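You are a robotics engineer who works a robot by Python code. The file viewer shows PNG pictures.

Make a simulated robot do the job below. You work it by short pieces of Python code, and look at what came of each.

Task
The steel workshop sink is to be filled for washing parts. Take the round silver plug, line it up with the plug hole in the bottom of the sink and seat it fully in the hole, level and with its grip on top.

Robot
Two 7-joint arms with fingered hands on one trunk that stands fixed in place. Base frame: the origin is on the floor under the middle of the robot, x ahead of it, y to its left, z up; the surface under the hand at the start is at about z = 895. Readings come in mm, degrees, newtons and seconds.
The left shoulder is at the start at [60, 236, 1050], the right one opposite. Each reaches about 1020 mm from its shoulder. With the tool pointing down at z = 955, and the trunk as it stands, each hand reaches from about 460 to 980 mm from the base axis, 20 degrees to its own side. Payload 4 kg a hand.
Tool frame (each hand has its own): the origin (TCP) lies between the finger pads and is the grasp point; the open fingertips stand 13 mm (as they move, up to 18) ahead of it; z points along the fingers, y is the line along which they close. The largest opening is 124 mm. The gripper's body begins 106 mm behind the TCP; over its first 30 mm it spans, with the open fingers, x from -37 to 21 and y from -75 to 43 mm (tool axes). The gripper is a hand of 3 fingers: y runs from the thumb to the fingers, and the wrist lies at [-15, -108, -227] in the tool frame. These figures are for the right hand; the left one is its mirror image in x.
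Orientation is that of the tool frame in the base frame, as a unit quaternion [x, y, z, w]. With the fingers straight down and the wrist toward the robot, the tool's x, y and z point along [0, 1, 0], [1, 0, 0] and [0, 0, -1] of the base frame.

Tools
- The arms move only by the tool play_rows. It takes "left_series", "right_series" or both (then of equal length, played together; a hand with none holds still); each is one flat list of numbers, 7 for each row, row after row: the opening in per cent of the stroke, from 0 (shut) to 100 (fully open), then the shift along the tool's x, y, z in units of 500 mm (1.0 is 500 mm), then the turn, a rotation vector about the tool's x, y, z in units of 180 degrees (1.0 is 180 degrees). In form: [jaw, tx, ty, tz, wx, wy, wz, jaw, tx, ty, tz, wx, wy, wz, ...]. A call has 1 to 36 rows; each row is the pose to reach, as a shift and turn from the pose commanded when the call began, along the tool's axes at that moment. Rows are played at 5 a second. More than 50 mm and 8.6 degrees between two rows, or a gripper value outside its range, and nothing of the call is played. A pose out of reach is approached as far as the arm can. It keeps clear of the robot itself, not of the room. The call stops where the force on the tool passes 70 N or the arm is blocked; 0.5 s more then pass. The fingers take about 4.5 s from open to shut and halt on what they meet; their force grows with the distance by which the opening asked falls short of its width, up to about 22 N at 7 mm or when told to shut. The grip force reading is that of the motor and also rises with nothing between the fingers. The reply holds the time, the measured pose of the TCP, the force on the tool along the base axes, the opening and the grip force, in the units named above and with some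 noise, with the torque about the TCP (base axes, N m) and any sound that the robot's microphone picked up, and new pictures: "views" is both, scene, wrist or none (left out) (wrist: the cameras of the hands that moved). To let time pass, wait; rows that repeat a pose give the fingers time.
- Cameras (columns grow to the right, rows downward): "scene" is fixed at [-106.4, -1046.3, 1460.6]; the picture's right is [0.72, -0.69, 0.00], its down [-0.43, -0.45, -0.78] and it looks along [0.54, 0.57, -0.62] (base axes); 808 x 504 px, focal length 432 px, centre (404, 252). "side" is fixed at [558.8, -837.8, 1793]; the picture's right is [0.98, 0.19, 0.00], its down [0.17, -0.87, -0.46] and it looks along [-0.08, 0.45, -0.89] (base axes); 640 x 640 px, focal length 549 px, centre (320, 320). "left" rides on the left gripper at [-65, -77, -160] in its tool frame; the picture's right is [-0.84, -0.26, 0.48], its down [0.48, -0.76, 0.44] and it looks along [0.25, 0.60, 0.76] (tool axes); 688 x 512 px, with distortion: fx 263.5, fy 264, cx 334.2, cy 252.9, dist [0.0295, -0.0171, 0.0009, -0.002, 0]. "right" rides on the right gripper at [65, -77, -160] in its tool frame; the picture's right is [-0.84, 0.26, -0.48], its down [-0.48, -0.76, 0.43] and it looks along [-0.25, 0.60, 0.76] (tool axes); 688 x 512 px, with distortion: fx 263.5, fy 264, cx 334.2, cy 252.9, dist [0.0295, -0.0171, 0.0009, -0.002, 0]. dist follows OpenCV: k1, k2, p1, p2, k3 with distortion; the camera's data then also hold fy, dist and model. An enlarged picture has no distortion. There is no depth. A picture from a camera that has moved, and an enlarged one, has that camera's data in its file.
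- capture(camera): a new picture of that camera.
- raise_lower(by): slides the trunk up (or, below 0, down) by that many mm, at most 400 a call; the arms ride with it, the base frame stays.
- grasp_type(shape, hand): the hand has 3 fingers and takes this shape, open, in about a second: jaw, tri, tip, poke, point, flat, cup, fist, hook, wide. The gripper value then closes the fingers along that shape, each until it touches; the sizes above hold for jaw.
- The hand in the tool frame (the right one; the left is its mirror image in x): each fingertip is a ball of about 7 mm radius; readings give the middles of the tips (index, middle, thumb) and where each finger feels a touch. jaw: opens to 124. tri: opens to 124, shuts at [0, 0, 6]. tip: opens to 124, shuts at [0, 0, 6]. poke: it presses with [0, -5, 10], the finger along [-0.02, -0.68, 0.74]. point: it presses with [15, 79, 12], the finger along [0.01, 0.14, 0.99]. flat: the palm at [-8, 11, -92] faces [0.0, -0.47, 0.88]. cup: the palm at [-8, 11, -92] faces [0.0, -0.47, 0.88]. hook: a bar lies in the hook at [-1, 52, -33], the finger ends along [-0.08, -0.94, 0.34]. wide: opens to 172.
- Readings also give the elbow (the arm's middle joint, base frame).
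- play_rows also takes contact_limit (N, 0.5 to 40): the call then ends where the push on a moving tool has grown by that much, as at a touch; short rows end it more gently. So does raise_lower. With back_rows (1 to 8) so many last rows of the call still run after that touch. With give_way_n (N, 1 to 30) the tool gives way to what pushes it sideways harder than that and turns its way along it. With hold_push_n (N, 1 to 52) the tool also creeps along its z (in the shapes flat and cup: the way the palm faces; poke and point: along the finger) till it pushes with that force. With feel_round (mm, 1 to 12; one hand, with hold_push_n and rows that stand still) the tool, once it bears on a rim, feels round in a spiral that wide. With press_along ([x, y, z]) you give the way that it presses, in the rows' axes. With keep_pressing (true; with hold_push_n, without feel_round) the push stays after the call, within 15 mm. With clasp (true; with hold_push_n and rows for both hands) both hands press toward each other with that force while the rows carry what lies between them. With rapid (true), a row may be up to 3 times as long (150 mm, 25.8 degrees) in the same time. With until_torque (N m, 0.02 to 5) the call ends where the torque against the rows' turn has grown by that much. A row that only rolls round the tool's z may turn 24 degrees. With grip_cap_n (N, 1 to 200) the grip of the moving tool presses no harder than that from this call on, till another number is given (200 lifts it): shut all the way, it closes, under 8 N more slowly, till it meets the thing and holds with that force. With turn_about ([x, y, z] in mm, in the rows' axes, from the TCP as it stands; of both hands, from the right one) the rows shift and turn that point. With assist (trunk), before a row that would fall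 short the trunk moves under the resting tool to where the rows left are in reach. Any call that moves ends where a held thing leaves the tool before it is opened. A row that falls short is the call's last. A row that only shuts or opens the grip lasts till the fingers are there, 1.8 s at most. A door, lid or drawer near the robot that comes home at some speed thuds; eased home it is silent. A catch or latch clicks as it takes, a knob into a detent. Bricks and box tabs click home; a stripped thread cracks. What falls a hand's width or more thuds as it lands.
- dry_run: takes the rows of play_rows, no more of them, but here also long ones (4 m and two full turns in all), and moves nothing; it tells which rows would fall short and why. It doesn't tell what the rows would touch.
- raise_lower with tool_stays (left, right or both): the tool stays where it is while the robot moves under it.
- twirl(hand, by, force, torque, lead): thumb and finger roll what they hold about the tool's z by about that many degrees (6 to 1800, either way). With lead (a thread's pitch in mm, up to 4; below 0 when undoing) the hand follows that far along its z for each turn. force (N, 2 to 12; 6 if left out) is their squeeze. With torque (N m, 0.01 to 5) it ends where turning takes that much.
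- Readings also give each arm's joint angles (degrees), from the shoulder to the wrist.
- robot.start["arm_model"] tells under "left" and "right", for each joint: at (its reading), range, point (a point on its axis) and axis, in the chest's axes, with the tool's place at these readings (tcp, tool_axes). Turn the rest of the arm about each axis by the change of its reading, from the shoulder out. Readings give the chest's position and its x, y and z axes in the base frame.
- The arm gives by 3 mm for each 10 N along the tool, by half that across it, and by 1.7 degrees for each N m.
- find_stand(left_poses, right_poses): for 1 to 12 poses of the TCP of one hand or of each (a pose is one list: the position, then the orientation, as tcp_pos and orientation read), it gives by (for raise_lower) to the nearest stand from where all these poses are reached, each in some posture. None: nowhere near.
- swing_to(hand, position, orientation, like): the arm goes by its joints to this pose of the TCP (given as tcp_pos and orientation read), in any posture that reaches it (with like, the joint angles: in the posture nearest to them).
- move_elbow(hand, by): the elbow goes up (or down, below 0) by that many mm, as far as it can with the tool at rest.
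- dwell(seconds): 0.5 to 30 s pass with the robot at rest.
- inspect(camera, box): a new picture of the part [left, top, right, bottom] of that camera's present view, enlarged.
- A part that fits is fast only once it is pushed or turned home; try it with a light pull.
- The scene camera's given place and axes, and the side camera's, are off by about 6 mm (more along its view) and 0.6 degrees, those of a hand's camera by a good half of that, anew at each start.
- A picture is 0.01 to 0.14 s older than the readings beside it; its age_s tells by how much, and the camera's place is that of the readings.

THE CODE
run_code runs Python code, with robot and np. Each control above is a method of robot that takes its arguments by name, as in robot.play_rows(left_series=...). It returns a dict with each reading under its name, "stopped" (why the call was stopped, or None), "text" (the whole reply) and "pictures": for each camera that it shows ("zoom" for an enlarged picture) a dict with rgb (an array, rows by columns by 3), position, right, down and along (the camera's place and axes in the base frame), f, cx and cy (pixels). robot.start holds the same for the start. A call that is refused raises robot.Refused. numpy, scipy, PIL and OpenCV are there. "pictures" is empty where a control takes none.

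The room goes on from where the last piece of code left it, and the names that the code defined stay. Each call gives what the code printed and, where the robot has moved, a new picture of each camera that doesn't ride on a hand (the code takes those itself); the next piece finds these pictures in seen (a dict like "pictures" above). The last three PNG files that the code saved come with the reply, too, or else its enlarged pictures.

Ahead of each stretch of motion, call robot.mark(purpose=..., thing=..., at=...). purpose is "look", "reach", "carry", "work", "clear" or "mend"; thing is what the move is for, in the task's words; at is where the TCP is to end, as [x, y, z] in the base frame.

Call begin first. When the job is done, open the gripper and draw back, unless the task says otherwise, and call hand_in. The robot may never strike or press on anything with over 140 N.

Request:
begin()

```text
The code runs in /workdir/runs/start0.
time: 0.0
left_tcp_pos: [519.3, -56.1, 1162.7]
left_orientation: [0.707, 0.707, -0.001, -0.001]
left_wrist_force: [-0.1, 0.1, -0.3]
left_wrist_torque: [-0.01, 0.03, -0.02]
left_opening: 123.6
left_grasp_force: 0.1
left_shape: jaw
left_fingertips: [[-7.0, 69.4, 4.2], [9.5, 69.1, 4.5], [0.8, -68.4, 2.0]]
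left_joint angles: [-47.5, 18.8, -0.6, 98.9, -47.7, 57.5, 65.2]
left_elbow: [170.6, 248.5, 1435.8]
right_tcp_pos: [429.6, -610.7, 1179.8]
right_orientation: [0.708, 0.707, -0.001, 0.0]
right_wrist_force: [0.4, 0.1, 0.0]
right_wrist_torque: [0.05, -0.06, -0.01]
right_opening: 123.5
right_grasp_force: 0.0
right_shape: jaw
right_fingertips: [[8.2, 68.7, 5.1], [-9.0, 69.3, 4.9], [0.7, -68.4, 1.6]]
right_joint angles: [35.7, -7.3, -6.3, 92.6, 13.1, 55.4, -52.5]
right_elbow: [48.3, -369.5, 1425.6]
trunk travel left (down, up): [-413.0, 177.0]
chest position: [0.7, -0.3, 1050.3]
chest axes: [[1.0, -0.0002, -0.0011], [0.0002, 1.0, 0.0011], [0.0011, -0.0011, 1.0]]
at 0 s; pictures: scene, side
```

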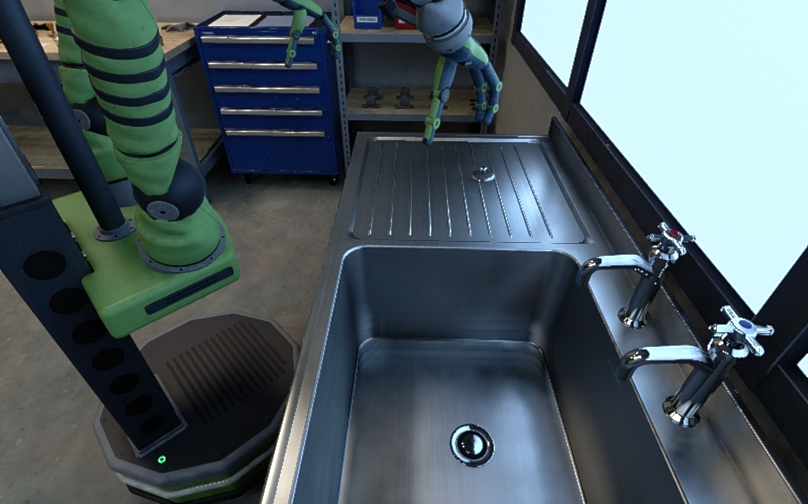

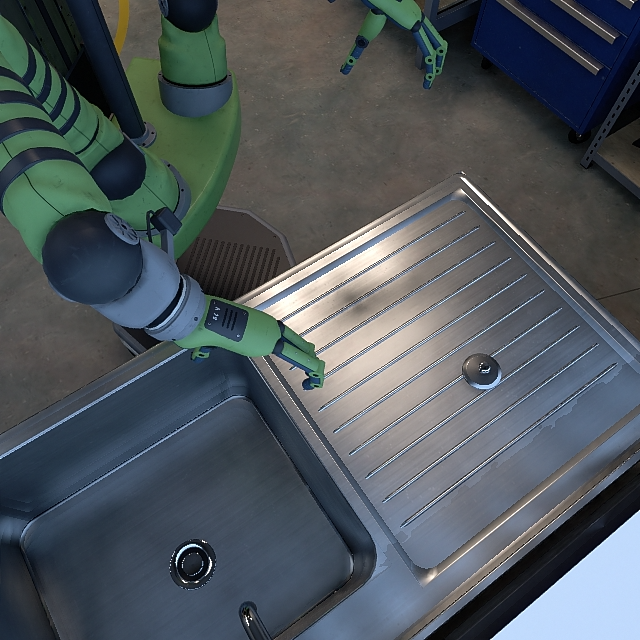

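```python
from PIL import Image
import numpy as np
print(robot.start.keys())
for k,v in robot.start['pictures'].items(): print(k,{a:b for a,b in v.items() if a!='rgb'})
Z={}
def insp(cam,box,name):
    r=robot.inspect(camera=cam,box=box)
    p=r['pictures']['zoom']; Z[name]=p
    Image.fromarray(p['rgb']).save(name+'.png')
    print(name,p['rgb'].shape,{a:b for a,b in p.items() if a!='rgb'})
    return p
insp('scene',[453,150,513,195],'plug_scene')
insp('side',[447,337,517,407],'plug_side')
insp('side',[152,524,232,604],'hole_side')
print(robot.start['arm_model'])
```

```text
dict_keys(['stopped', 'text', 'time', 'left_tcp_pos', 'left_orientation', 'left_wrist_force', 'left_wrist_torque', 'left_opening', 'left_grasp_force', 'left_shape', 'left_fingertips', 'left_joint angles', 'left_elbow', 'right_tcp_pos', 'right_orientation', 'right_wrist_force', 'right_wrist_torque', 'right_opening', 'right_grasp_force', 'right_shape', 'right_fingertips', 'right_joint angles', 'right_elbow', 'trunk travel left (down, up)', 'chest position', 'chest axes', 'pictures', 'arm_model'])
scene {'position': array([ -106.4, -1046.3,  1460.6]), 'right': array([ 0.7217, -0.6922,  0.    ]), 'down': array([-0.429 , -0.4474, -0.7847]), 'along': array([ 0.5431,  0.5664, -0.6198]), 'f': 431.7, 'cx': 404.0, 'cy': 252.0, 'age_s': 0.03}
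right {'position': array([ 352.1, -545.2, 1339.3]), 'right': array([ 0.2557, -0.8386,  0.4811]), 'down': array([-0.7618, -0.4811, -0.4337]), 'along': array([ 0.5952, -0.2556, -0.7618]), 'f': 263.5, 'cx': 334.2, 'cy': 252.9, 'fy': 264.0, 'dist': array([ 0.0295, -0.0171,  0.0009, -0.002 ,  0.    ]), 'model': 'radial', 'age_s': 0.035}
left {'position': array([ 440.8, -120.7, 1323.5]), 'right': array([-0.2576, -0.8363, -0.484 ]), 'down': array([-0.7605,  0.4845, -0.4324]), 'along': array([ 0.5961,  0.2567, -0.7608]), 'f': 263.5, 'cx': 334.2, 'cy': 252.9, 'fy': 264.0, 'dist': array([ 0.0295, -0.0171,  0.0009, -0.002 ,  0.    ]), 'model': 'radial', 'age_s': 0.04}
side {'position': array([ 558.8, -837.8, 1793. ]), 'right': array([0.9826, 0.1857, 0.    ]), 'down': array([ 0.1653, -0.8745, -0.456 ]), 'along': array([-0.0847,  0.448 , -0.89  ]), 'f': 548.7, 'cx': 320.0, 'cy': 320.0, 'age_s': 0.03}
plug_scene (504, 808, 3) {'position': array([ -106.4, -1046.3,  1460.6]), 'right': array([ 0.7217, -0.6922,  0.    ]), 'down': array([-0.429 , -0.4474, -0.7847]), 'along': array([ 0.5431,  0.5664, -0.6198]), 'f': 4835.2, 'cx': -480.8, 'cy': 1142.4, 'age_s': 0.03}
plug_side (640, 640, 3) {'position': array([ 558.8, -837.8, 1793. ]), 'right': array([0.9826, 0.1857, 0.    ]), 'down': array([ 0.1653, -0.8745, -0.456 ]), 'along': array([-0.0847,  0.448 , -0.89  ]), 'f': 5016.7, 'cx': -1161.1, 'cy': -155.4, 'age_s': 0.03}
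hole_side (640, 640, 3) {'position': array([ 558.8, -837.8, 1793. ]), 'right': array([0.9826, 0.1857, 0.    ]), 'down': array([ 0.1653, -0.8745, -0.456 ]), 'along': array([-0.0847,  0.448 , -0.89  ]), 'f': 4389.6, 'cx': 1344.0, 'cy': -1632.0, 'age_s': 0.03}
{'left': {'at': [-47.48, 18.82, -0.6, 98.87, -47.68, 57.54, 65.15], 'range': [[-129.0, 129.0], [-84.0, 118.0], [-147.0, 147.0], [2.0, 147.0], [-164.0, 164.0], [-115.0, 115.0], [-172.0, 172.0]], 'point': [[59.1, 177.6, -161.5], [58.9, 236.8, 0.1], [84.8, 249.0, 115.9], [170.6, 247.6, 383.5], [255.0, 155.9, 395.4], [408.1, -37.6, 341.4], [450.3, -37.6, 285.6]], 'axis': [[-0.001, 0.344, 0.939], [0.7373, 0.6346, -0.2317], [-0.217, -0.1023, -0.9708], [0.7306, 0.6425, -0.231], [-0.6062, 0.7661, 0.2137], [0.7242, 0.4207, 0.5464], [-0.6027, 0.0011, 0.798]], 'slides': [False, False, False, False, False, False, False], 'tcp': [515.9, -53.0, 114.8], 'tool_axes': [[0.0002, 1.0, -0.0012], [1.0, -0.0002, 0.0011], [0.0011, -0.0012, -1.0]]}, 'right': {'at': [35.69, -7.34, -6.29, 92.62, 13.09, 55.39, -52.49], 'range': [[-129.0, 129.0], [-84.0, 118.0], [-147.0, 147.0], [2.0, 147.0], [-164.0, 164.0], [-115.0, 115.0], [-172.0, 172.0]], 'point': [[59.1, -175.6, -161.1], [58.9, -234.4, 0.6], [46.4, -266.5, 114.8], [46.2, -367.6, 377.1], [131.4, -457.1, 396.5], [318.6, -622.4, 358.5], [360.7, -622.6, 302.6]], 'axis': [[0.001, 0.3418, -0.9398], [0.5831, 0.7632, 0.2783], [-0.1048, -0.269, 0.9574], [0.6679, 0.6943, 0.2682], [0.7409, -0.6545, -0.1506], [0.6344, 0.6085, 0.4767], [0.6022, -0.0024, -0.7984]], 'slides': [False, False, False, False, False, False, False], 'tcp': [426.3, -607.9, 131.8], 'tool_axes': [[0.0018, 1.0, -0.0017], [1.0, -0.0018, 0.0005], [0.0005, -0.0017, -1.0]]}}
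at 0 s; pictures: plug_scene.png, plug_side.png, hole_side.png
```

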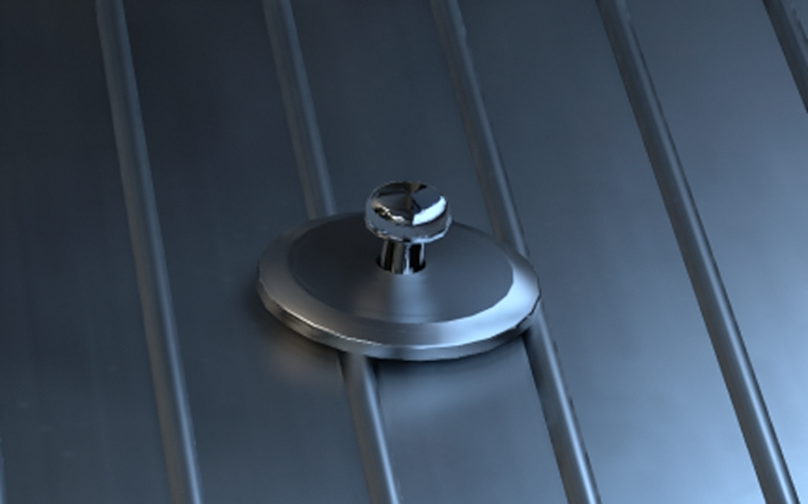

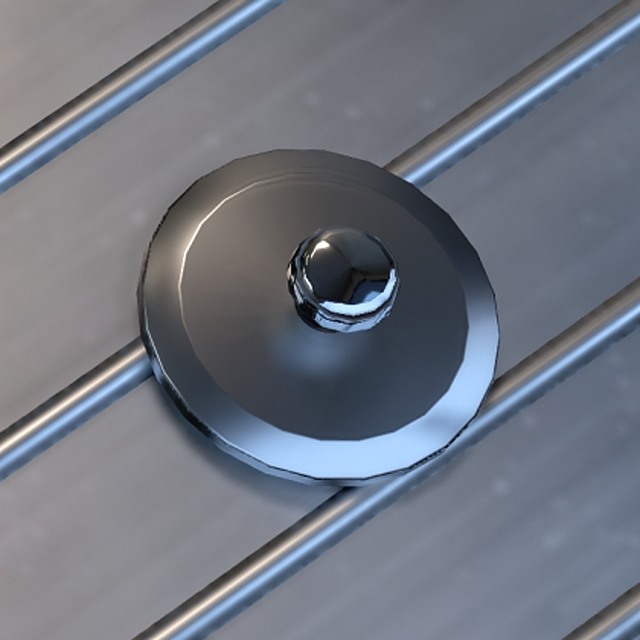

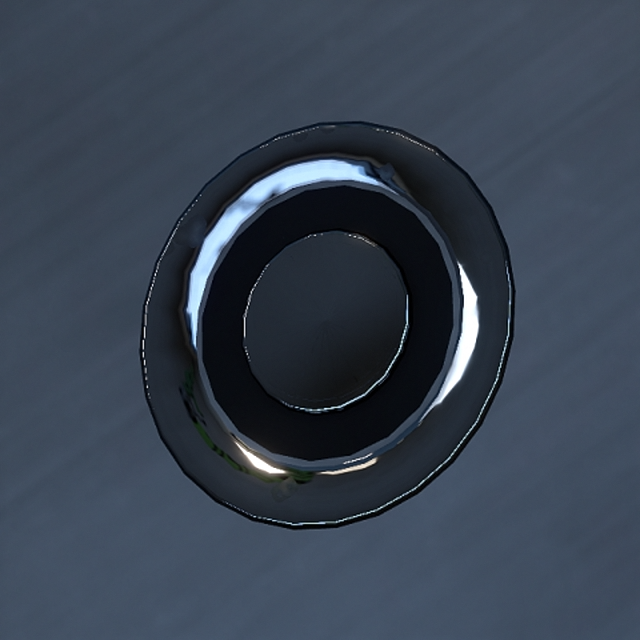

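```python
insp('scene',[432,415,512,475],'hole_scene')
for c in ['left','right']:
    r=robot.capture(camera=c); p=r['pictures'][c]; Z[c+'0']=p
    Image.fromarray(p['rgb']).save(c+'0.png')
```

```text
hole_scene (504, 808, 3) {'position': array([ -106.4, -1046.3,  1460.6]), 'right': array([ 0.7217, -0.6922,  0.    ]), 'down': array([-0.429 , -0.4474, -0.7847]), 'along': array([ 0.5431,  0.5664, -0.6198]), 'f': 3626.4, 'cx': -167.2, 'cy': -1369.2, 'age_s': 0.03}
at 0 s; pictures: hole_scene.png, left0.png, right0.png
```

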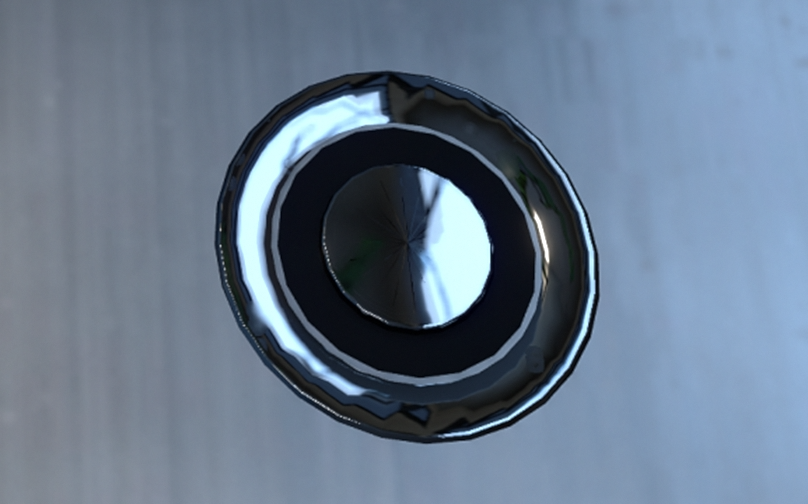

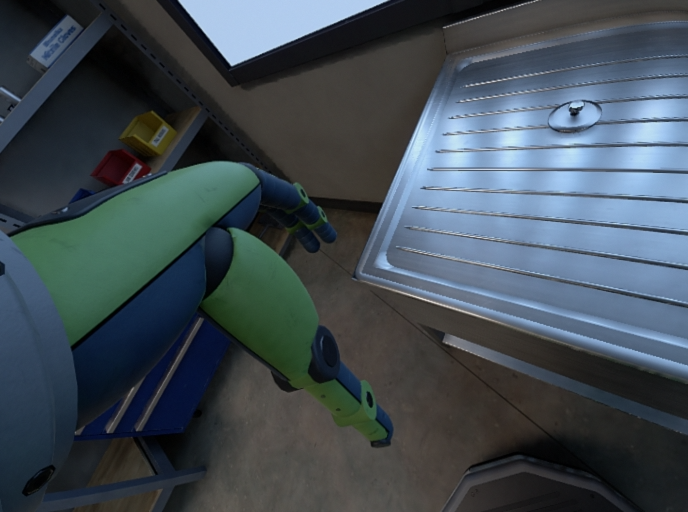

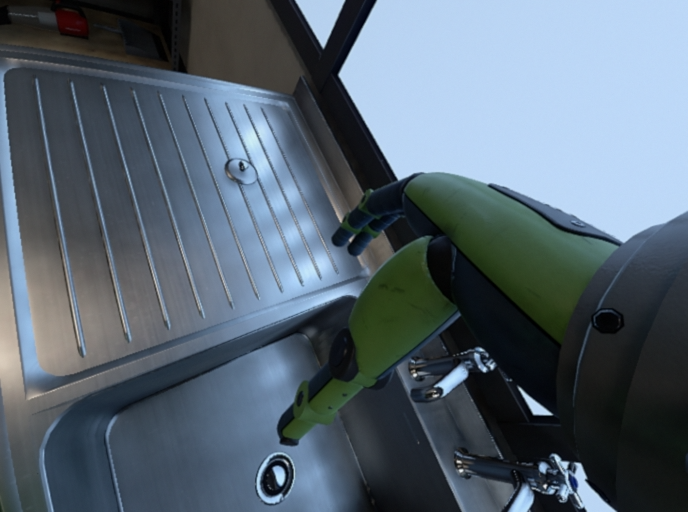

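```python
insp('left',[535,85,615,145],'plug_left')
insp('right',[205,143,277,197],'plug_right')
insp('right',[235,448,315,508],'hole_right')
```

```text
plug_left (510, 688, 3) {'position': array([ 440.8, -120.7, 1323.5]), 'right': array([-0.2576, -0.8363, -0.484 ]), 'down': array([-0.7605,  0.4845, -0.4324]), 'along': array([ 0.5961,  0.2567, -0.7608]), 'f': 2196.3, 'cx': -1661.5, 'cy': 1401.0, 'age_s': 0.04}
plug_right (510, 688, 3) {'position': array([ 352.1, -545.2, 1339.3]), 'right': array([ 0.2557, -0.8386,  0.4811]), 'down': array([-0.7618, -0.4811, -0.4337]), 'along': array([ 0.5952, -0.2556, -0.7618]), 'f': 2498.1, 'cx': 1219.6, 'cy': 1034.2, 'age_s': 0.035}
hole_right (510, 688, 3) {'position': array([ 352.1, -545.2, 1339.3]), 'right': array([ 0.2557, -0.8386,  0.4811]), 'down': array([-0.7618, -0.4811, -0.4337]), 'along': array([ 0.5952, -0.2556, -0.7618]), 'f': 2276.4, 'cx': 844.2, 'cy': -1655.8, 'age_s': 0.035}
at 0 s; pictures: plug_left.png, plug_right.png, hole_right.png
```

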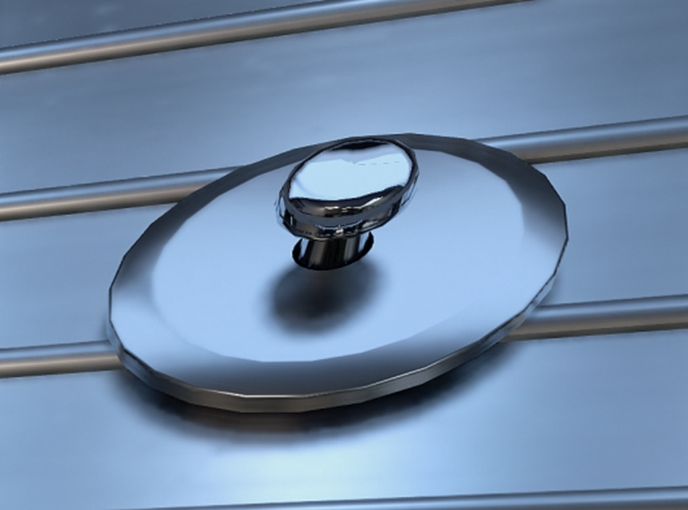

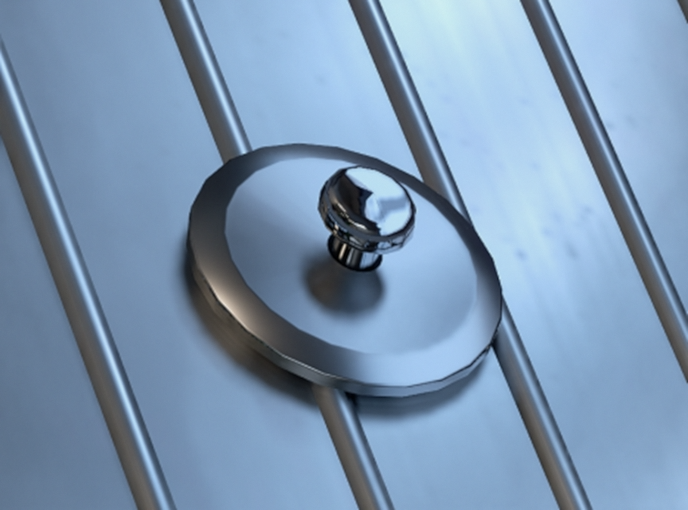

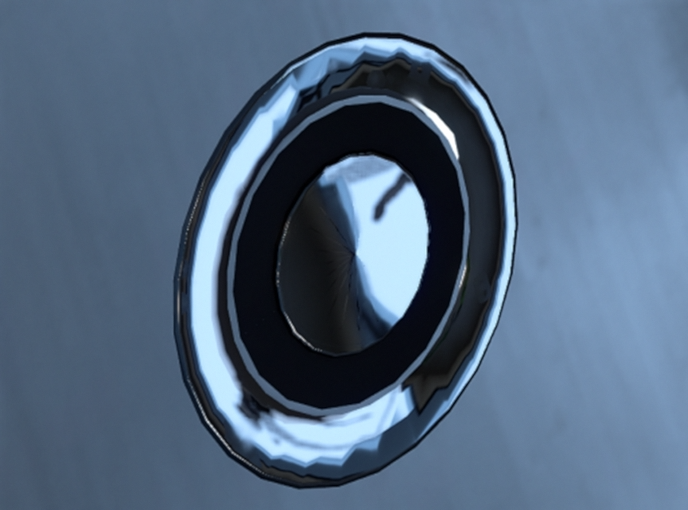

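```python
def ray(p,u,v):
    if 'dist' in p and p.get('dist') is not None:
        import cv2
        K=np.array([[p['f'],0,p['cx']],[0,p.get('fy',p['f']),p['cy']],[0,0,1]])
        x,y=cv2.undistortPoints(np.array([[[u,v]]],float),K,np.array(p['dist']))[0,0]
    else:
        x=(u-p['cx'])/p['f']; y=(v-p['cy'])/p['f']
    d=p['along']+x*p['right']+y*p['down']
    return np.array(p['position'],float),d/np.linalg.norm(d)
def tri(obs):
    A=np.zeros((3,3));b=np.zeros(3);R=[]
    for p,u,v in obs:
        if isinstance(p,str):p=Z[p]
        o,d=ray(p,u,v);M=np.eye(3)-np.outer(d,d);A+=M;b+=M@o;R.append((o,M))
    X=np.linalg.solve(A,b)
    return X.round(1),[ (M@(X-o)).round(1) for o,M in R]
def onz(p,u,v,z):
    if isinstance(p,str):p=Z[p]
    o,d=ray(p,u,v);return o+d*(z-o[2])/d[2]
def proj(p,X):
    if isinstance(p,str):p=Z[p]
    d=np.array(X,float)-p['position'];x=d@p['right']/(d@p['along']);y=d@p['down']/(d@p['along'])
    if p.get('dist') is not None:
        k1,k2,p1,p2,k3=p['dist'];r2=x*x+y*y;s=1+k1*r2+k2*r2*r2
        x,y=x*s+2*p1*x*y+p2*(r2+2*x*x),y*s+p1*(r2+2*y*y)+2*p2*x*y
    return np.stack([p['cx']+p['f']*x,p['cy']+p.get('fy',p['f'])*y],-1)
print('knob top',tri([('plug_scene',409,200),('plug_side',347,268),('plug_left',352,171),('plug_right',371,199)]))
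print('stem base',tri([('plug_scene',401,262),('plug_left',333,249),('plug_right',355,251)]))
print('hole',tri([('hole_scene',407,243),('hole_side',326,320),('hole_right',354,254)]))
for n in ['plug_scene','plug_side','plug_left','plug_right']: pass
Z['scene0']=robot.start['pictures']['scene'];Z['side0']=robot.start['pictures']['side']
```

```text
knob top (array([ 765. , -441.4,  924.9]), [array([-0.5,  0.8,  0.2]), array([-3.1, -4.4, -2.8]), array([-0.1,  1.7, -1.5]), array([3.7, 1.8, 4. ])])
stem base (array([ 763.1, -443.3,  907.8]), [array([-0.9, -0. , -1.4]), array([-1.8, -0.3, -1.1]), array([2.6, 0.3, 2.5])])
hole (array([ 298.2, -822.6,  621.3]), [array([0.2, 0.2, 0.2]), array([-4.1, -2. ,  0.9]), array([ 3.9,  1.8, -1. ])])
at 0 s; pictures: none, as the robot has not moved
```

```python
for n in ['scene','side']:
    Image.fromarray(Z[n+'0']['rgb']).resize((Z[n+'0']['rgb'].shape[1]*2,Z[n+'0']['rgb'].shape[0]*2),Image.LANCZOS).save(n+'_big.png')
Image.fromarray(Z['right0']['rgb']).resize((1376,1024),Image.LANCZOS).save('right_big.png')
def circ(p,pts,z):
    P=np.array([onz(p,u,v,z)[:2] for u,v in pts])
    A=np.c_[2*P,np.ones(len(P))];s=np.linalg.lstsq(A,(P**2).sum(1),rcond=None)[0]
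    r=np.sqrt(s[2]+s[0]**2+s[1]**2)
    return s[:2].round(1),round(2*r,1),(np.linalg.norm(P-s[:2],axis=1)-r).round(1)
print('plug',circ('plug_side',[(138,290),(200,180),(320,150),(450,218),(499,340),(440,452),(320,482),(200,432)],904))
print('knob',circ('plug_side',[(288,280),(340,226),(400,280),(345,333)],920))
print('flange',circ('hole_side',[(139,350),(200,192),(350,122),(480,195),(516,300),(450,465),(310,528),(190,480)],621))
print('inner',circ('hole_side',[(200,340),(240,232),(340,185),(430,232),(453,310),(410,420),(320,461),(230,420)],621))
print('centre',circ('hole_side',[(243,330),(330,230),(410,310),(320,412)],621))
```

```text
plug (array([ 768.9, -436.6]), np.float64(68.1), array([-0.1, -0.5,  0.3,  0.2, -0. , -0.3, -0.2,  0.6]))
knob (array([ 769.6, -435.9]), np.float64(21.3), array([-0.2,  0.2, -0.2,  0.2]))
flange (array([ 302.9, -820.9]), np.float64(91.0), array([ 0.2, -0.1,  0.1, -0.4,  0.4,  0.1, -0.3,  0.1]))
inner (array([ 302.8, -820.8]), np.float64(61.7), array([ 0. ,  0.2,  0. , -0.1, -0.2,  0.4,  0. , -0.4]))
centre (array([ 302.5, -820.6]), np.float64(40.7), array([-0.,  0., -0.,  0.]))
at 0 s; pictures: scene_big.png, side_big.png, right_big.png
```

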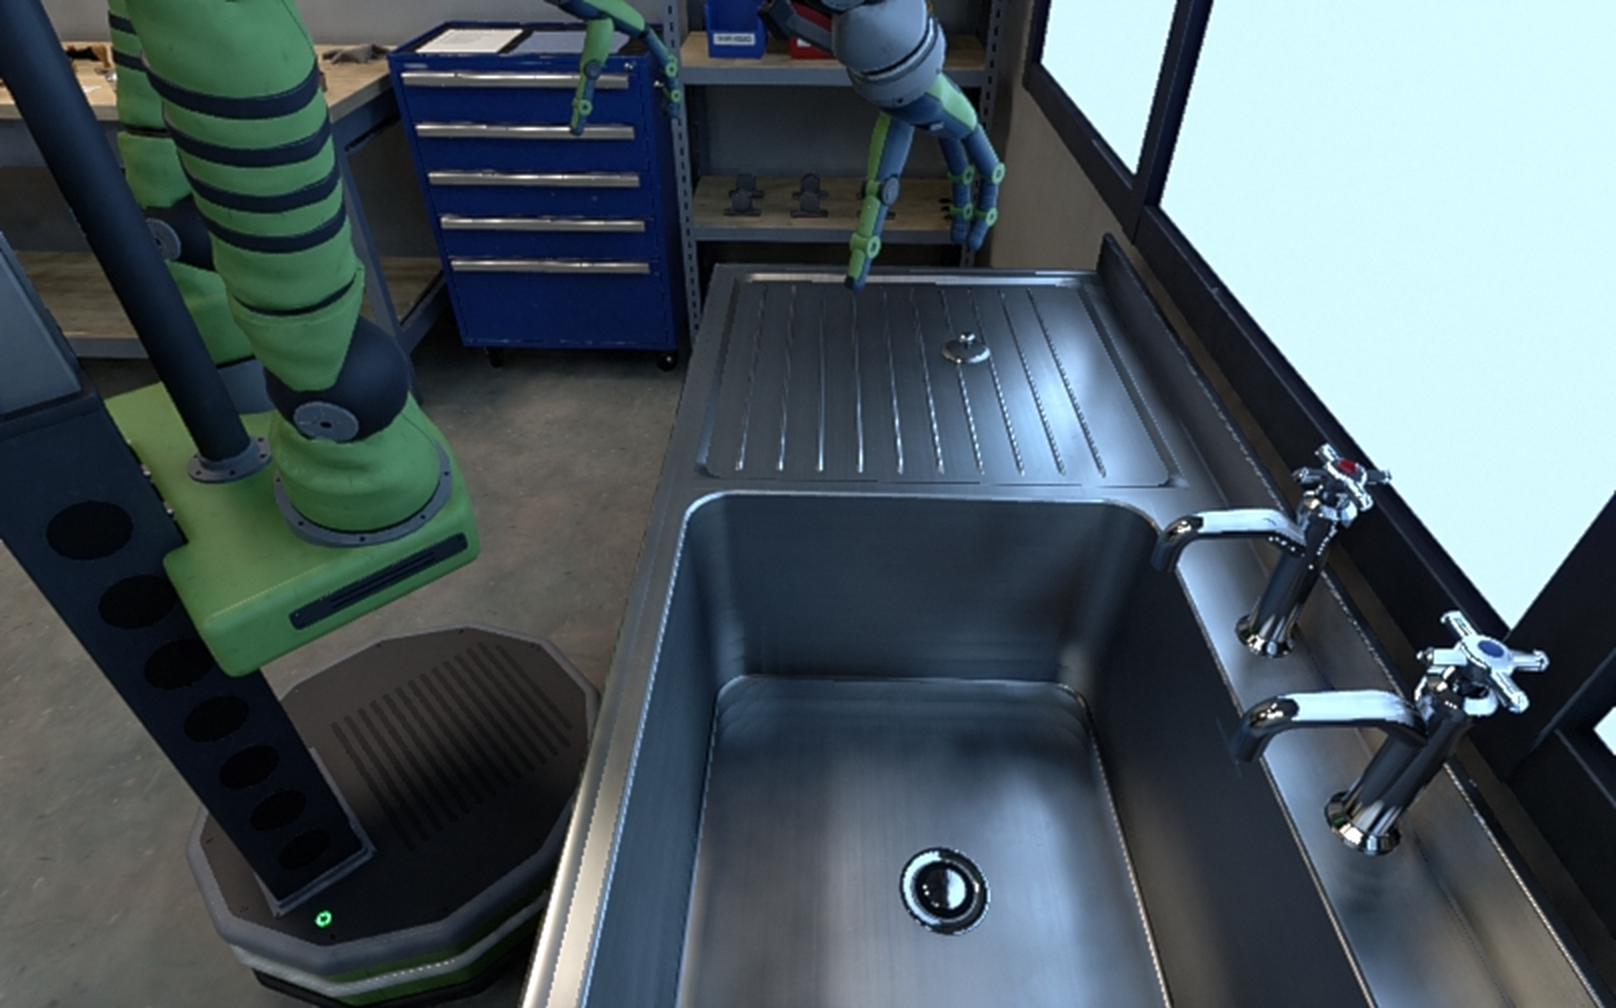

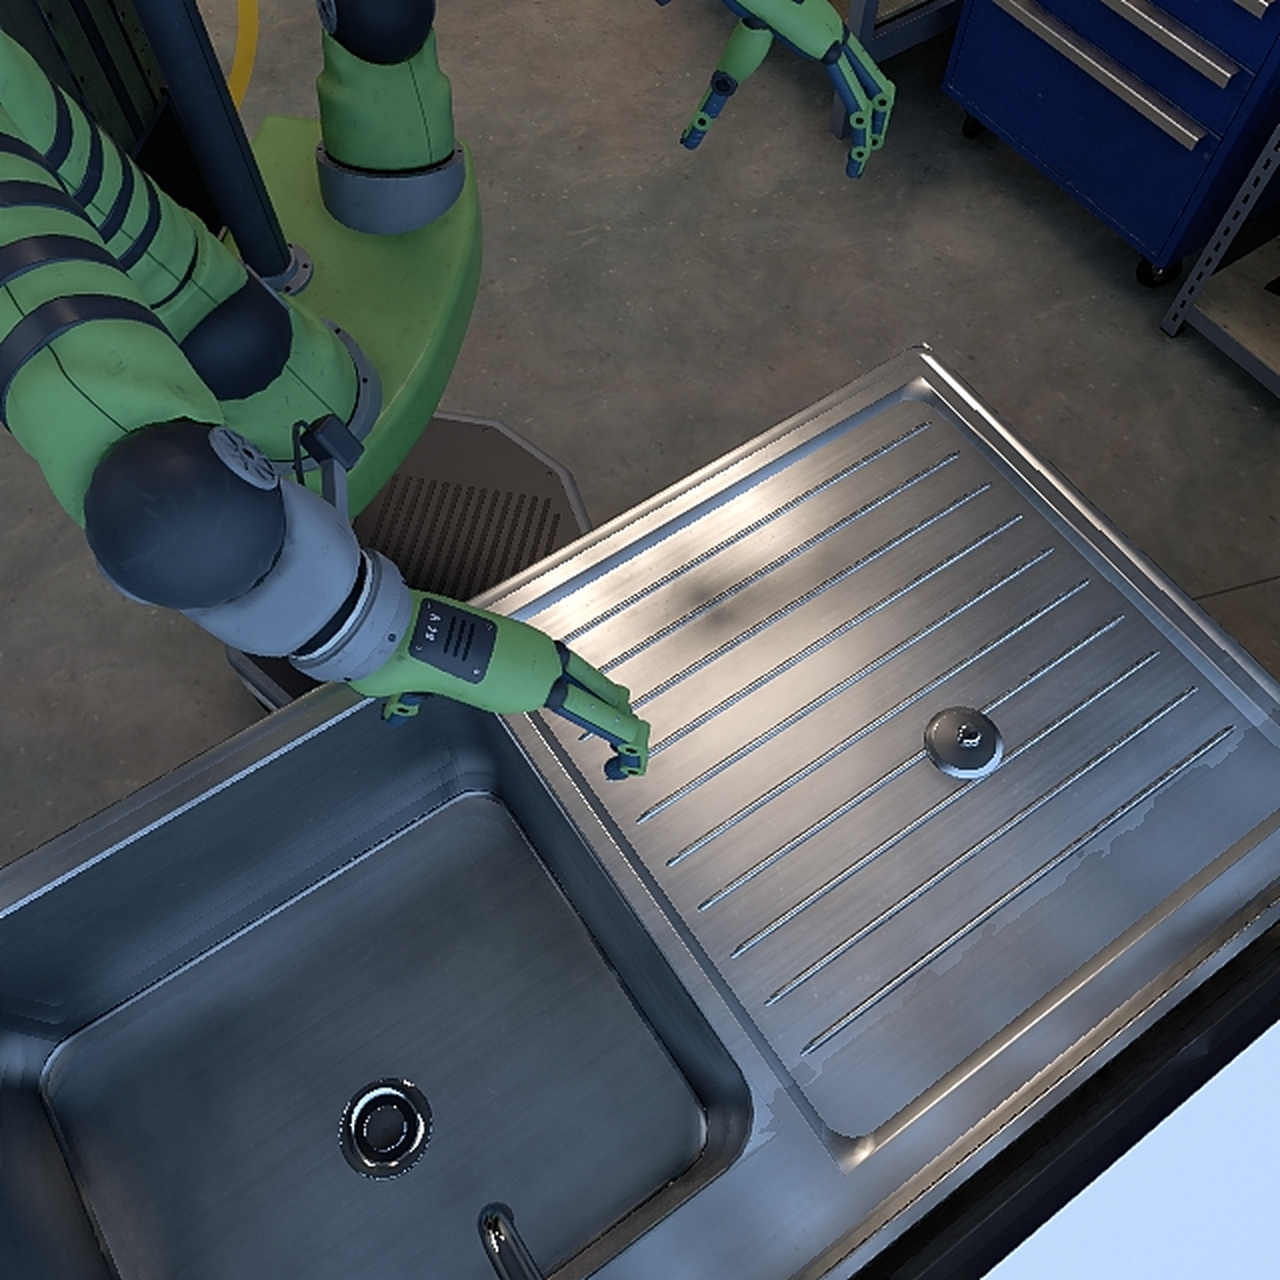

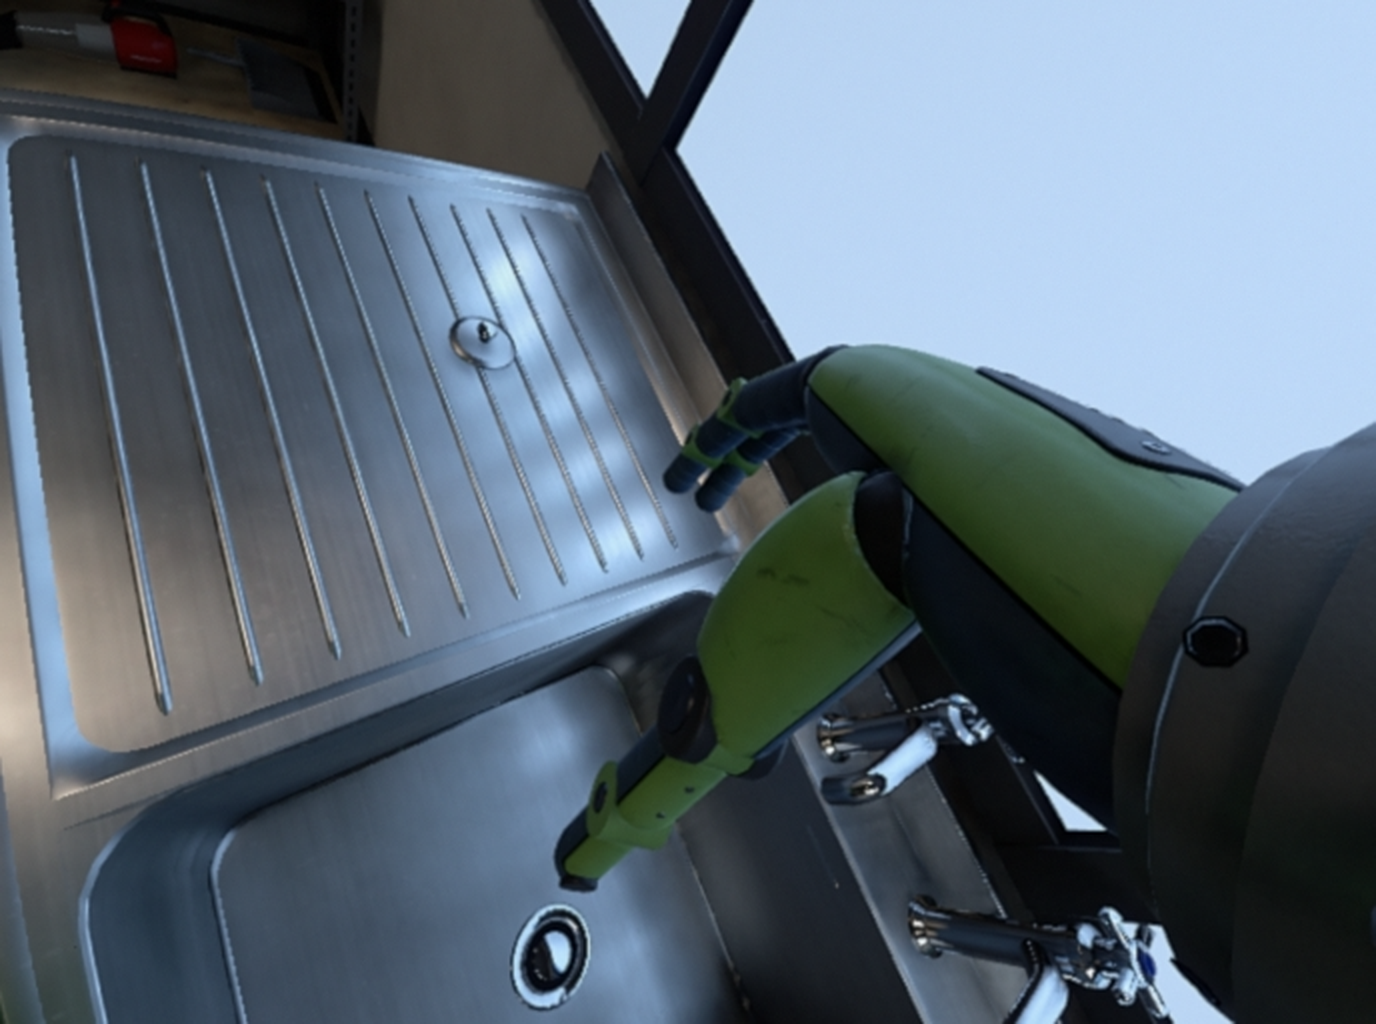

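```python
h=lambda u,v:((u+.5)/2-.5+.0,(v+.5)/2-.5)
def T(*o): return tri([(n,u/2,v/2) for n,u,v in o])
print('spout1',T(('scene0',1163,565),('right0',828,790),('side0',492,1215)))
print('tap1 base',T(('scene0',1265,635),('right0',830,737)))
print('tap2 base',T(('scene0',1362,822),('right0',922,925)))
print('tap2 top',T(('scene0',1492,648),('right0',1147,965)))
print('corner',T(('scene0',714,266),('side0',924,345)))
print('ribs',T(('scene0',1103,475),('side0',803,1054),('right0',676,548)))
print('ribs',T(('scene0',1031,291),('side0',1233,726),('right0',525,216)))
print('ribs',T(('scene0',767,286),('side0',930,423),('right0',71,153)))
for z in [905]:
  print('rim scene',[onz('scene0',u/2,v/2,z).round() for u,v in [(585,1000),(685,520),(720,493),(1110,502),(1160,530),(1370,1000)]])
  print('rim side',[onz('side0',u/2,v/2,z).round() for u,v in [(0,915),(370,700),(500,716),(745,1080),(745,1155),(600,1280)]])
  print('edge',[onz('side0',u/2,v/2,z).round() for u,v in [(0,868),(924,345)]])
print('floor side',[onz('side0',u/2,v/2,625).round() for u,v in [(55,1052),(455,795),(500,800),(705,1105),(690,1165),(105,1280)]])
print('spout2',[onz('scene0',1243/2,752/2,z).round() for z in [1000,1010,1020]])
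```

```text
spout1 (array([ 465. , -866.4,  982.8]), [array([-1.1,  3. , -0.2]), array([1.2, 0.3, 0.1]), array([-0.1, -3.3,  0.1])])
tap1 base (array([ 543.2, -944.6,  898.2]), [array([-2.3,  1.6, -2.4]), array([ 2.3, -1.6,  2.4])])
tap2 base (array([  415.1, -1071.2,   898. ]), [array([-1.9,  1.3, -1.8]), array([ 1.9, -1.3,  1.8])])
tap2 top (array([  414.8, -1074. ,  1083.2]), [array([-1.1,  0.6, -1.5]), array([ 1.1, -0.6,  1.5])])
corner (array([704. ,  15.5, 899.2]), [array([ 0.7, -1. , -0.8]), array([-0.7,  1. ,  0.8])])
ribs (array([ 660.8, -716.7,  893. ]), [array([-0.7,  0.2, -0.9]), array([-2.7, -2.3, -0.6]), array([3.5, 2.1, 1.5])])
ribs (array([1003.6, -380.5,  892.2]), [array([-2.1,  2.8, -0.9]), array([-0.1, -7.5, -3.9]), array([2.2, 4.7, 4.8])])
ribs (array([717.6, -92.3, 894. ]), [array([-2.2,  0.6, -2.1]), array([-0.5, -4.4, -3.8]), array([2.6, 3.8, 5.9])])
rim scene [array([ -49., -793.,  905.]), array([ 272., -471.,  905.]), array([ 326., -461.,  905.]), array([ 610., -754.,  905.]), array([ 605., -813.,  905.]), array([  291., -1120.,   905.])]
rim side [array([  14., -731.,  905.]), array([ 251., -494.,  905.]), array([ 367., -487.,  905.]), array([ 621., -742.,  905.]), array([ 629., -793.,  905.]), array([ 540., -891.,  905.])]
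edge [array([  -3., -695.,  905.]), array([704.,   8., 905.])]
floor side [array([ -43., -815.,  625.]), array([ 281., -479.,  625.]), array([ 332., -475.,  625.]), array([ 606., -742.,  625.]), array([ 600., -798.,  625.]), array([  87., -992.,  625.])]
spout2 [array([ 321., -998., 1000.]), array([ 311., -999., 1010.]), array([  302., -1000.,  1020.])]
at 0 s; pictures: none, as the robot has not moved
```

```python
from scipy.spatial.transform import Rotation as Rot
from PIL import ImageDraw
st=robot.start
def pose(r,h='right'): return np.array(r[h+'_tcp_pos'],float),Rot.from_quat(r[h+'_orientation'])
def tips(r,h='right'):
    P,R=pose(r,h);return P+R.apply(np.array(r[h+'_fingertips'],float))
def overlay_tips(name,r,h='right'):
    p=Z[name];im=Image.fromarray(p['rgb']);d=ImageDraw.Draw(im)
    for t in tips(r,h):
        v=t-p['position'];v/=np.linalg.norm(v);e1=np.cross(v,[0,0,1]);e1/=np.linalg.norm(e1);e2=np.cross(v,e1)
        a=np.linspace(0,2*np.pi,40);q=proj(p,t+7*(np.outer(np.cos(a),e1)+np.outer(np.sin(a),e2)))
        d.line([tuple(x) for x in q],fill=(255,0,0))
    im.save(name+'.png')
print(proj('right0',tips(st)),proj('scene0',tips(st)),proj('side0',tips(st)))
insp('right',[315,215,385,267],'ft_r');overlay_tips('ft_r',st)
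insp('right',[255,405,325,457],'th_r');overlay_tips('th_r',st)
insp('scene',[412,95,508,155],'ft_s');overlay_tips('ft_s',st)
```

```text
[[341.48451442 238.57667676]
 [358.02665303 247.67658271]
 [295.50022528 426.63078928]] [[477.73132281 118.84081215]
 [485.79211485 121.33698571]
 [426.59952811 140.69482296]] [[306.90898668 375.05954131]
 [304.54086505 388.36544524]
 [194.88567897 359.83741325]]
ft_r (510, 688, 3) {'position': array([ 352.1, -545.2, 1339.3]), 'right': array([ 0.2557, -0.8386,  0.4811]), 'down': array([-0.7618, -0.4811, -0.4337]), 'along': array([ 0.5952, -0.2556, -0.7618]), 'f': 2588.0, 'cx': 188.7, 'cy': 371.8, 'age_s': 0.035}
th_r (510, 688, 3) {'position': array([ 352.1, -545.2, 1339.3]), 'right': array([ 0.2557, -0.8386,  0.4811]), 'down': array([-0.7618, -0.4811, -0.4337]), 'along': array([ 0.5952, -0.2556, -0.7618]), 'f': 2616.9, 'cx': 775.2, 'cy': -1487.6, 'age_s': 0.035}
ft_s (504, 808, 3) {'position': array([ -106.4, -1046.3,  1460.6]), 'right': array([ 0.7217, -0.6922,  0.    ]), 'down': array([-0.429 , -0.4474, -0.7847]), 'along': array([ 0.5431,  0.5664, -0.6198]), 'f': 3626.4, 'cx': -66.4, 'cy': 1318.8, 'age_s': 0.03}
at 0 s; pictures: ft_r.png, th_r.png, ft_s.png
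```

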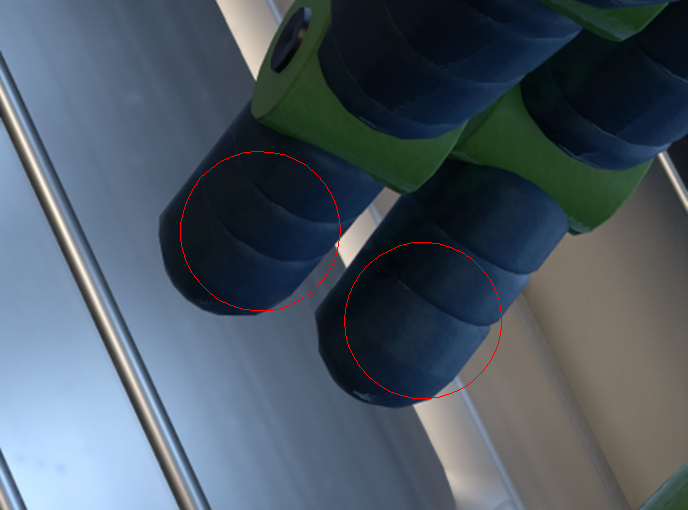

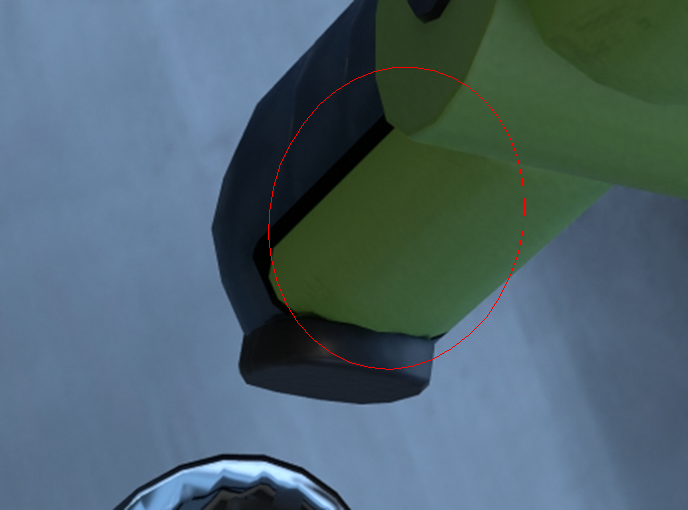

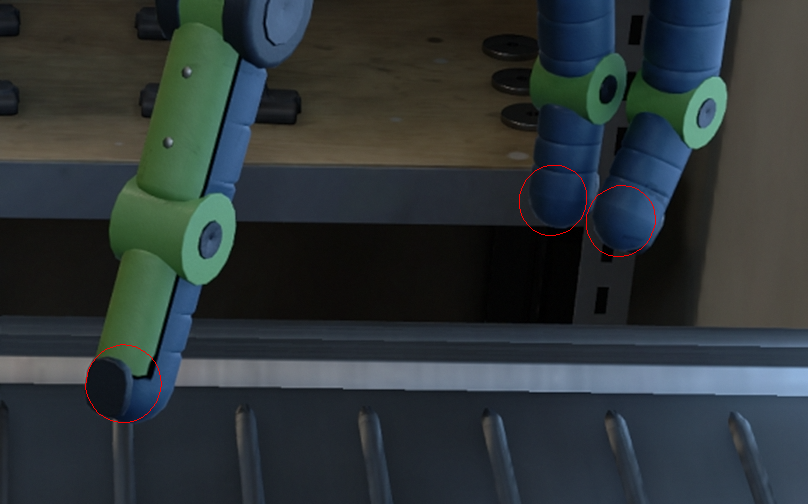

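```python
R0=Rot.from_matrix(np.array([[0,1,0],[1,0,0],[0,0,-1]],float).T)
def Ry(yaw): return Rot.from_euler('z',yaw,degrees=True)*R0
cmdP,cmdR=pose(st)
def rows(seq,P0=None,Rr=None):
    P0=cmdP if P0 is None else P0; Rr=cmdR if Rr is None else Rr
    out=[]
    for j,P,R in seq:
        out+= [float(j)]+list(Rr.inv().apply(np.array(P,float)-P0)/500)+list((Rr.inv()*R).as_rotvec()/np.pi)
    return [float(x) for x in out]
for y1,y2 in [(-15,-60),(-20,-45)]:
    seq=[(32,[764,-442,985],Ry(y1)),(32,[764,-442,925],Ry(y1)),(0,[740,-470,1000],Ry(y1)),(0,[400,-690,1000],Ry(y2+10)),(0,[298,-822,800],Ry(y2)),(0,[298,-822,640],Ry(y2))]
    print(robot.dry_run(right_series=rows(seq))['text'])
```

```text
every row is in reach
right fingertips at the last pose, as now bent (base frame): [[338.0, -876.0, 636.0], [323.0, -884.0, 636.0], [262.0, -760.0, 639.0]]
every row is in reach
right fingertips at the last pose, as now bent (base frame): [[351.0, -863.0, 636.0], [339.0, -875.0, 636.0], [248.0, -771.0, 639.0]]
at 0 s; pictures: scene, side
```

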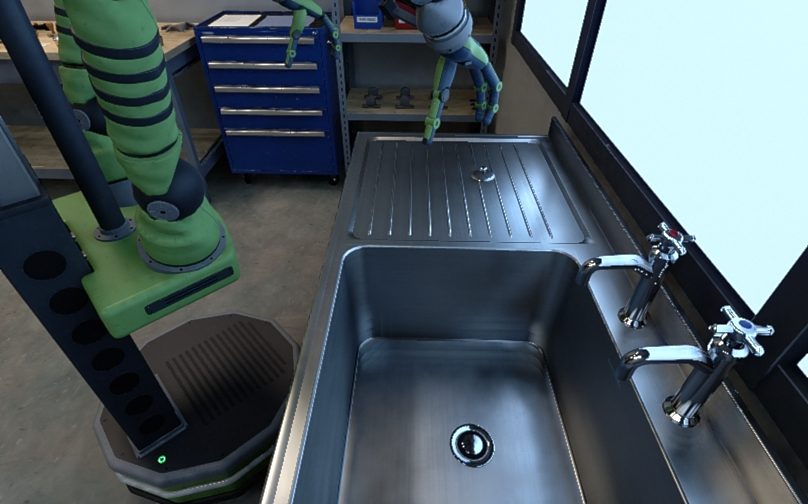

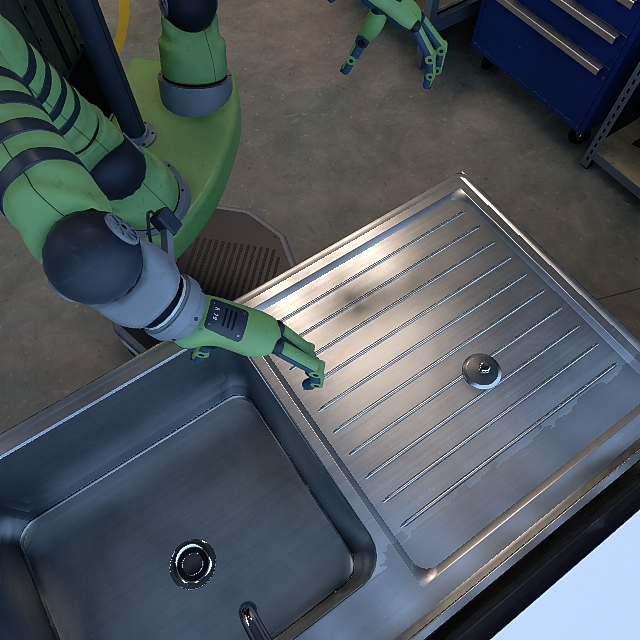

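```python
from scipy.spatial.transform import Slerp
from math import comb
def bez(ctrl,n,ease=True):
    C=np.array(ctrl,float);m=len(C)-1;t=np.linspace(0,1,600)
    B=sum(comb(m,i)*(t**i*(1-t)**(m-i))[:,None]*C[i] for i in range(m+1))
    L=np.r_[0,np.cumsum(np.linalg.norm(np.diff(B,axis=0),axis=1))]
    u=np.arange(1,n+1)/n; s=(3*u**2-2*u**3) if ease else u
    return np.array([np.interp(s*L[-1],L,B[:,k]) for k in range(3)]).T,s
def path(ctrl,R1,jaw,n):
    P,s=bez([cmdP]+list(ctrl),n);sl=Slerp([0,1],Rot.concatenate([cmdR,R1]))
    J=np.broadcast_to(jaw,(n,))
    return [(J[i],P[i],sl(min(1,s[i]))) for i in range(n)]
def play(seq,show=True,**kw):
    global cmdP,cmdR,last
    r=robot.play_rows(right_series=rows(seq),**kw);last=r
    if r['stopped'] or 'hold_push_n' in kw: cmdP,cmdR=pose(r)
    else: cmdP,cmdR=np.array(seq[-1][1],float),seq[-1][2]
    if show: print('\n'.join(l for l in r['text'].split('\n') if not l.startswith('left')))
    return r
robot.mark(purpose='reach',thing='round silver plug',at=[764,-442,965])
r=play(path([[640,-505,1150],[764,-442,1070],[764,-442,965]],Ry(-20),32,17),views='wrist')
Z['right1']=r['pictures']['right'];Image.fromarray(Z['right1']['rgb']).save('right1.png')
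print(proj('right1',[764,-442,915]),proj('right1',tips(r)))
```

```text
time: 4.8
right_tcp_pos: [764.0, -442.0, 965.3]
right_orientation: [0.819, 0.574, 0.0, 0.002]
right_wrist_force: [0.3, 0.2, 0.2]
right_wrist_torque: [-0.05, -0.01, 0.02]
right_opening: 40.6
right_grasp_force: 0.0
right_shape: jaw
right_fingertips: [[8.2, 26.2, 5.6], [-8.8, 26.5, 4.1], [-0.1, -27.6, 8.5]]
right_joint angles: [6.1, 33.4, -8.1, 80.6, -36.3, 27.9, 28.9]
right_elbow: [310.5, -372.6, 1329.1]
right joints allow a turn about the tool's z of: [100.0, -90.0]
trunk travel left (down, up): [-413.0, 177.0]
chest position: [1.0, -0.8, 1050.8]
chest axes: [[1.0, 0.0, -0.002], [0.0, 1.0, 0.0009], [0.002, -0.0009, 1.0]]
[302.8409844 327.2720186] [[327.52745983 278.51410658]
 [346.69849588 287.34681834]
 [314.23709921 352.00387695]]
at 5 s; pictures: scene, side, right1.png
```

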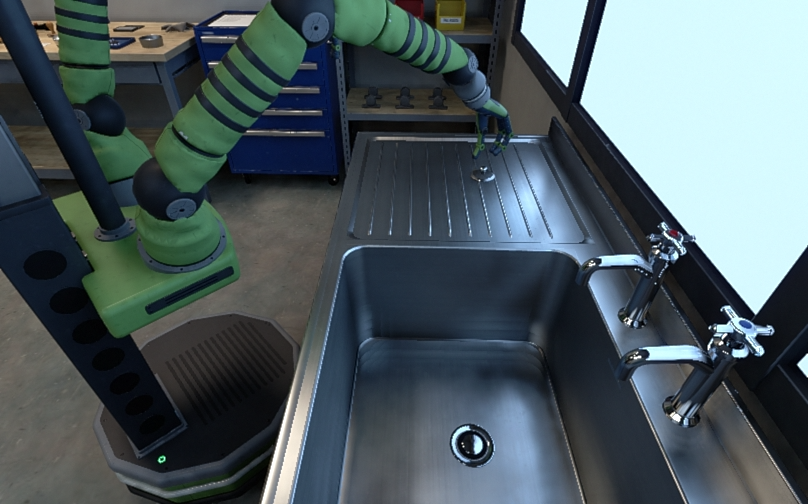

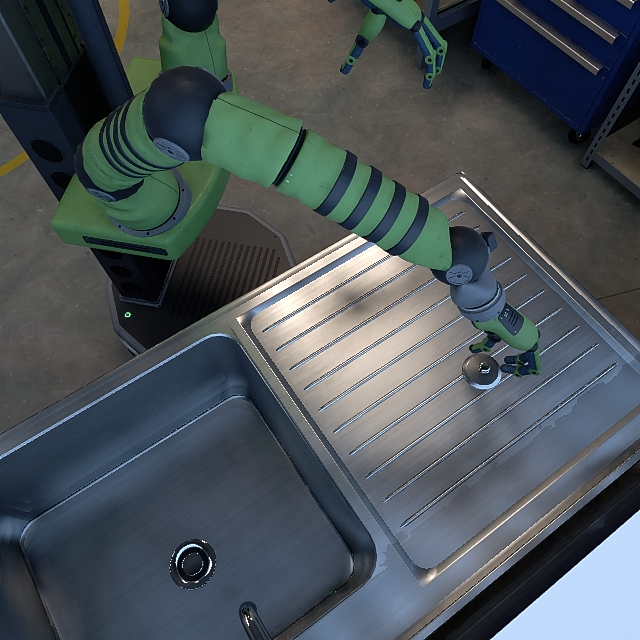

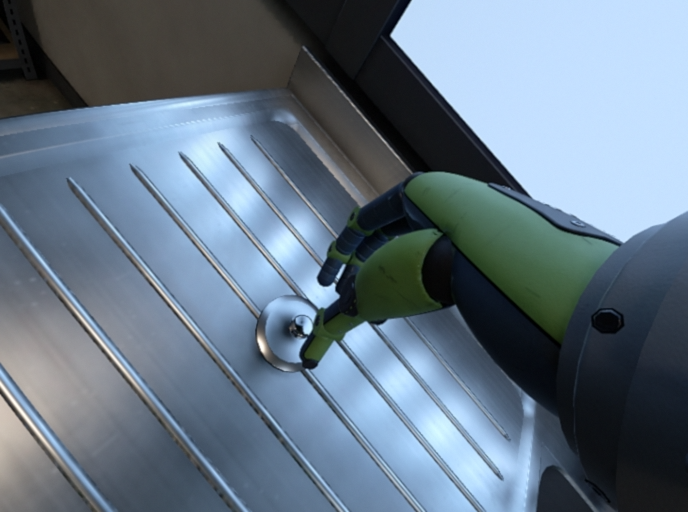

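```python
r1=last
insp('scene',[450,138,530,188],'a_scene');overlay_tips('a_scene',r1)
insp('side',[455,325,535,405],'a_side');overlay_tips('a_side',r1)
print(proj('left0',tips(r1)))
insp('left',[535,62,640,140],'a_left');overlay_tips('a_left',r1)
```

```text
a_scene (504, 808, 3) {'position': array([ -106.4, -1046.3,  1460.6]), 'right': array([ 0.7217, -0.6922,  0.    ]), 'down': array([-0.429 , -0.4474, -0.7847]), 'along': array([ 0.5431,  0.5664, -0.6198]), 'f': 4351.7, 'cx': -462.9, 'cy': 1149.1, 'age_s': 0.027}
a_side (640, 640, 3) {'position': array([ 558.8, -837.8, 1793. ]), 'right': array([0.9826, 0.1857, 0.    ]), 'down': array([ 0.1653, -0.8745, -0.456 ]), 'along': array([-0.0847,  0.448 , -0.89  ]), 'f': 4389.6, 'cx': -1080.0, 'cy': -40.0, 'age_s': 0.027}
[[567.38921778  78.1071092 ]
 [581.36674927  71.85250507]
 [588.33169964  98.9828061 ]]
a_left (510, 688, 3) {'position': array([ 440.7, -120.6, 1323.6]), 'right': array([-0.2581, -0.8358, -0.4845]), 'down': array([-0.761 ,  0.4849, -0.4311]), 'along': array([ 0.5953,  0.2574, -0.7612]), 'f': 1628.1, 'cx': -1232.3, 'cy': 1198.0, 'age_s': 0.038}
at 5 s; pictures: a_scene.png, a_side.png, a_left.png
```

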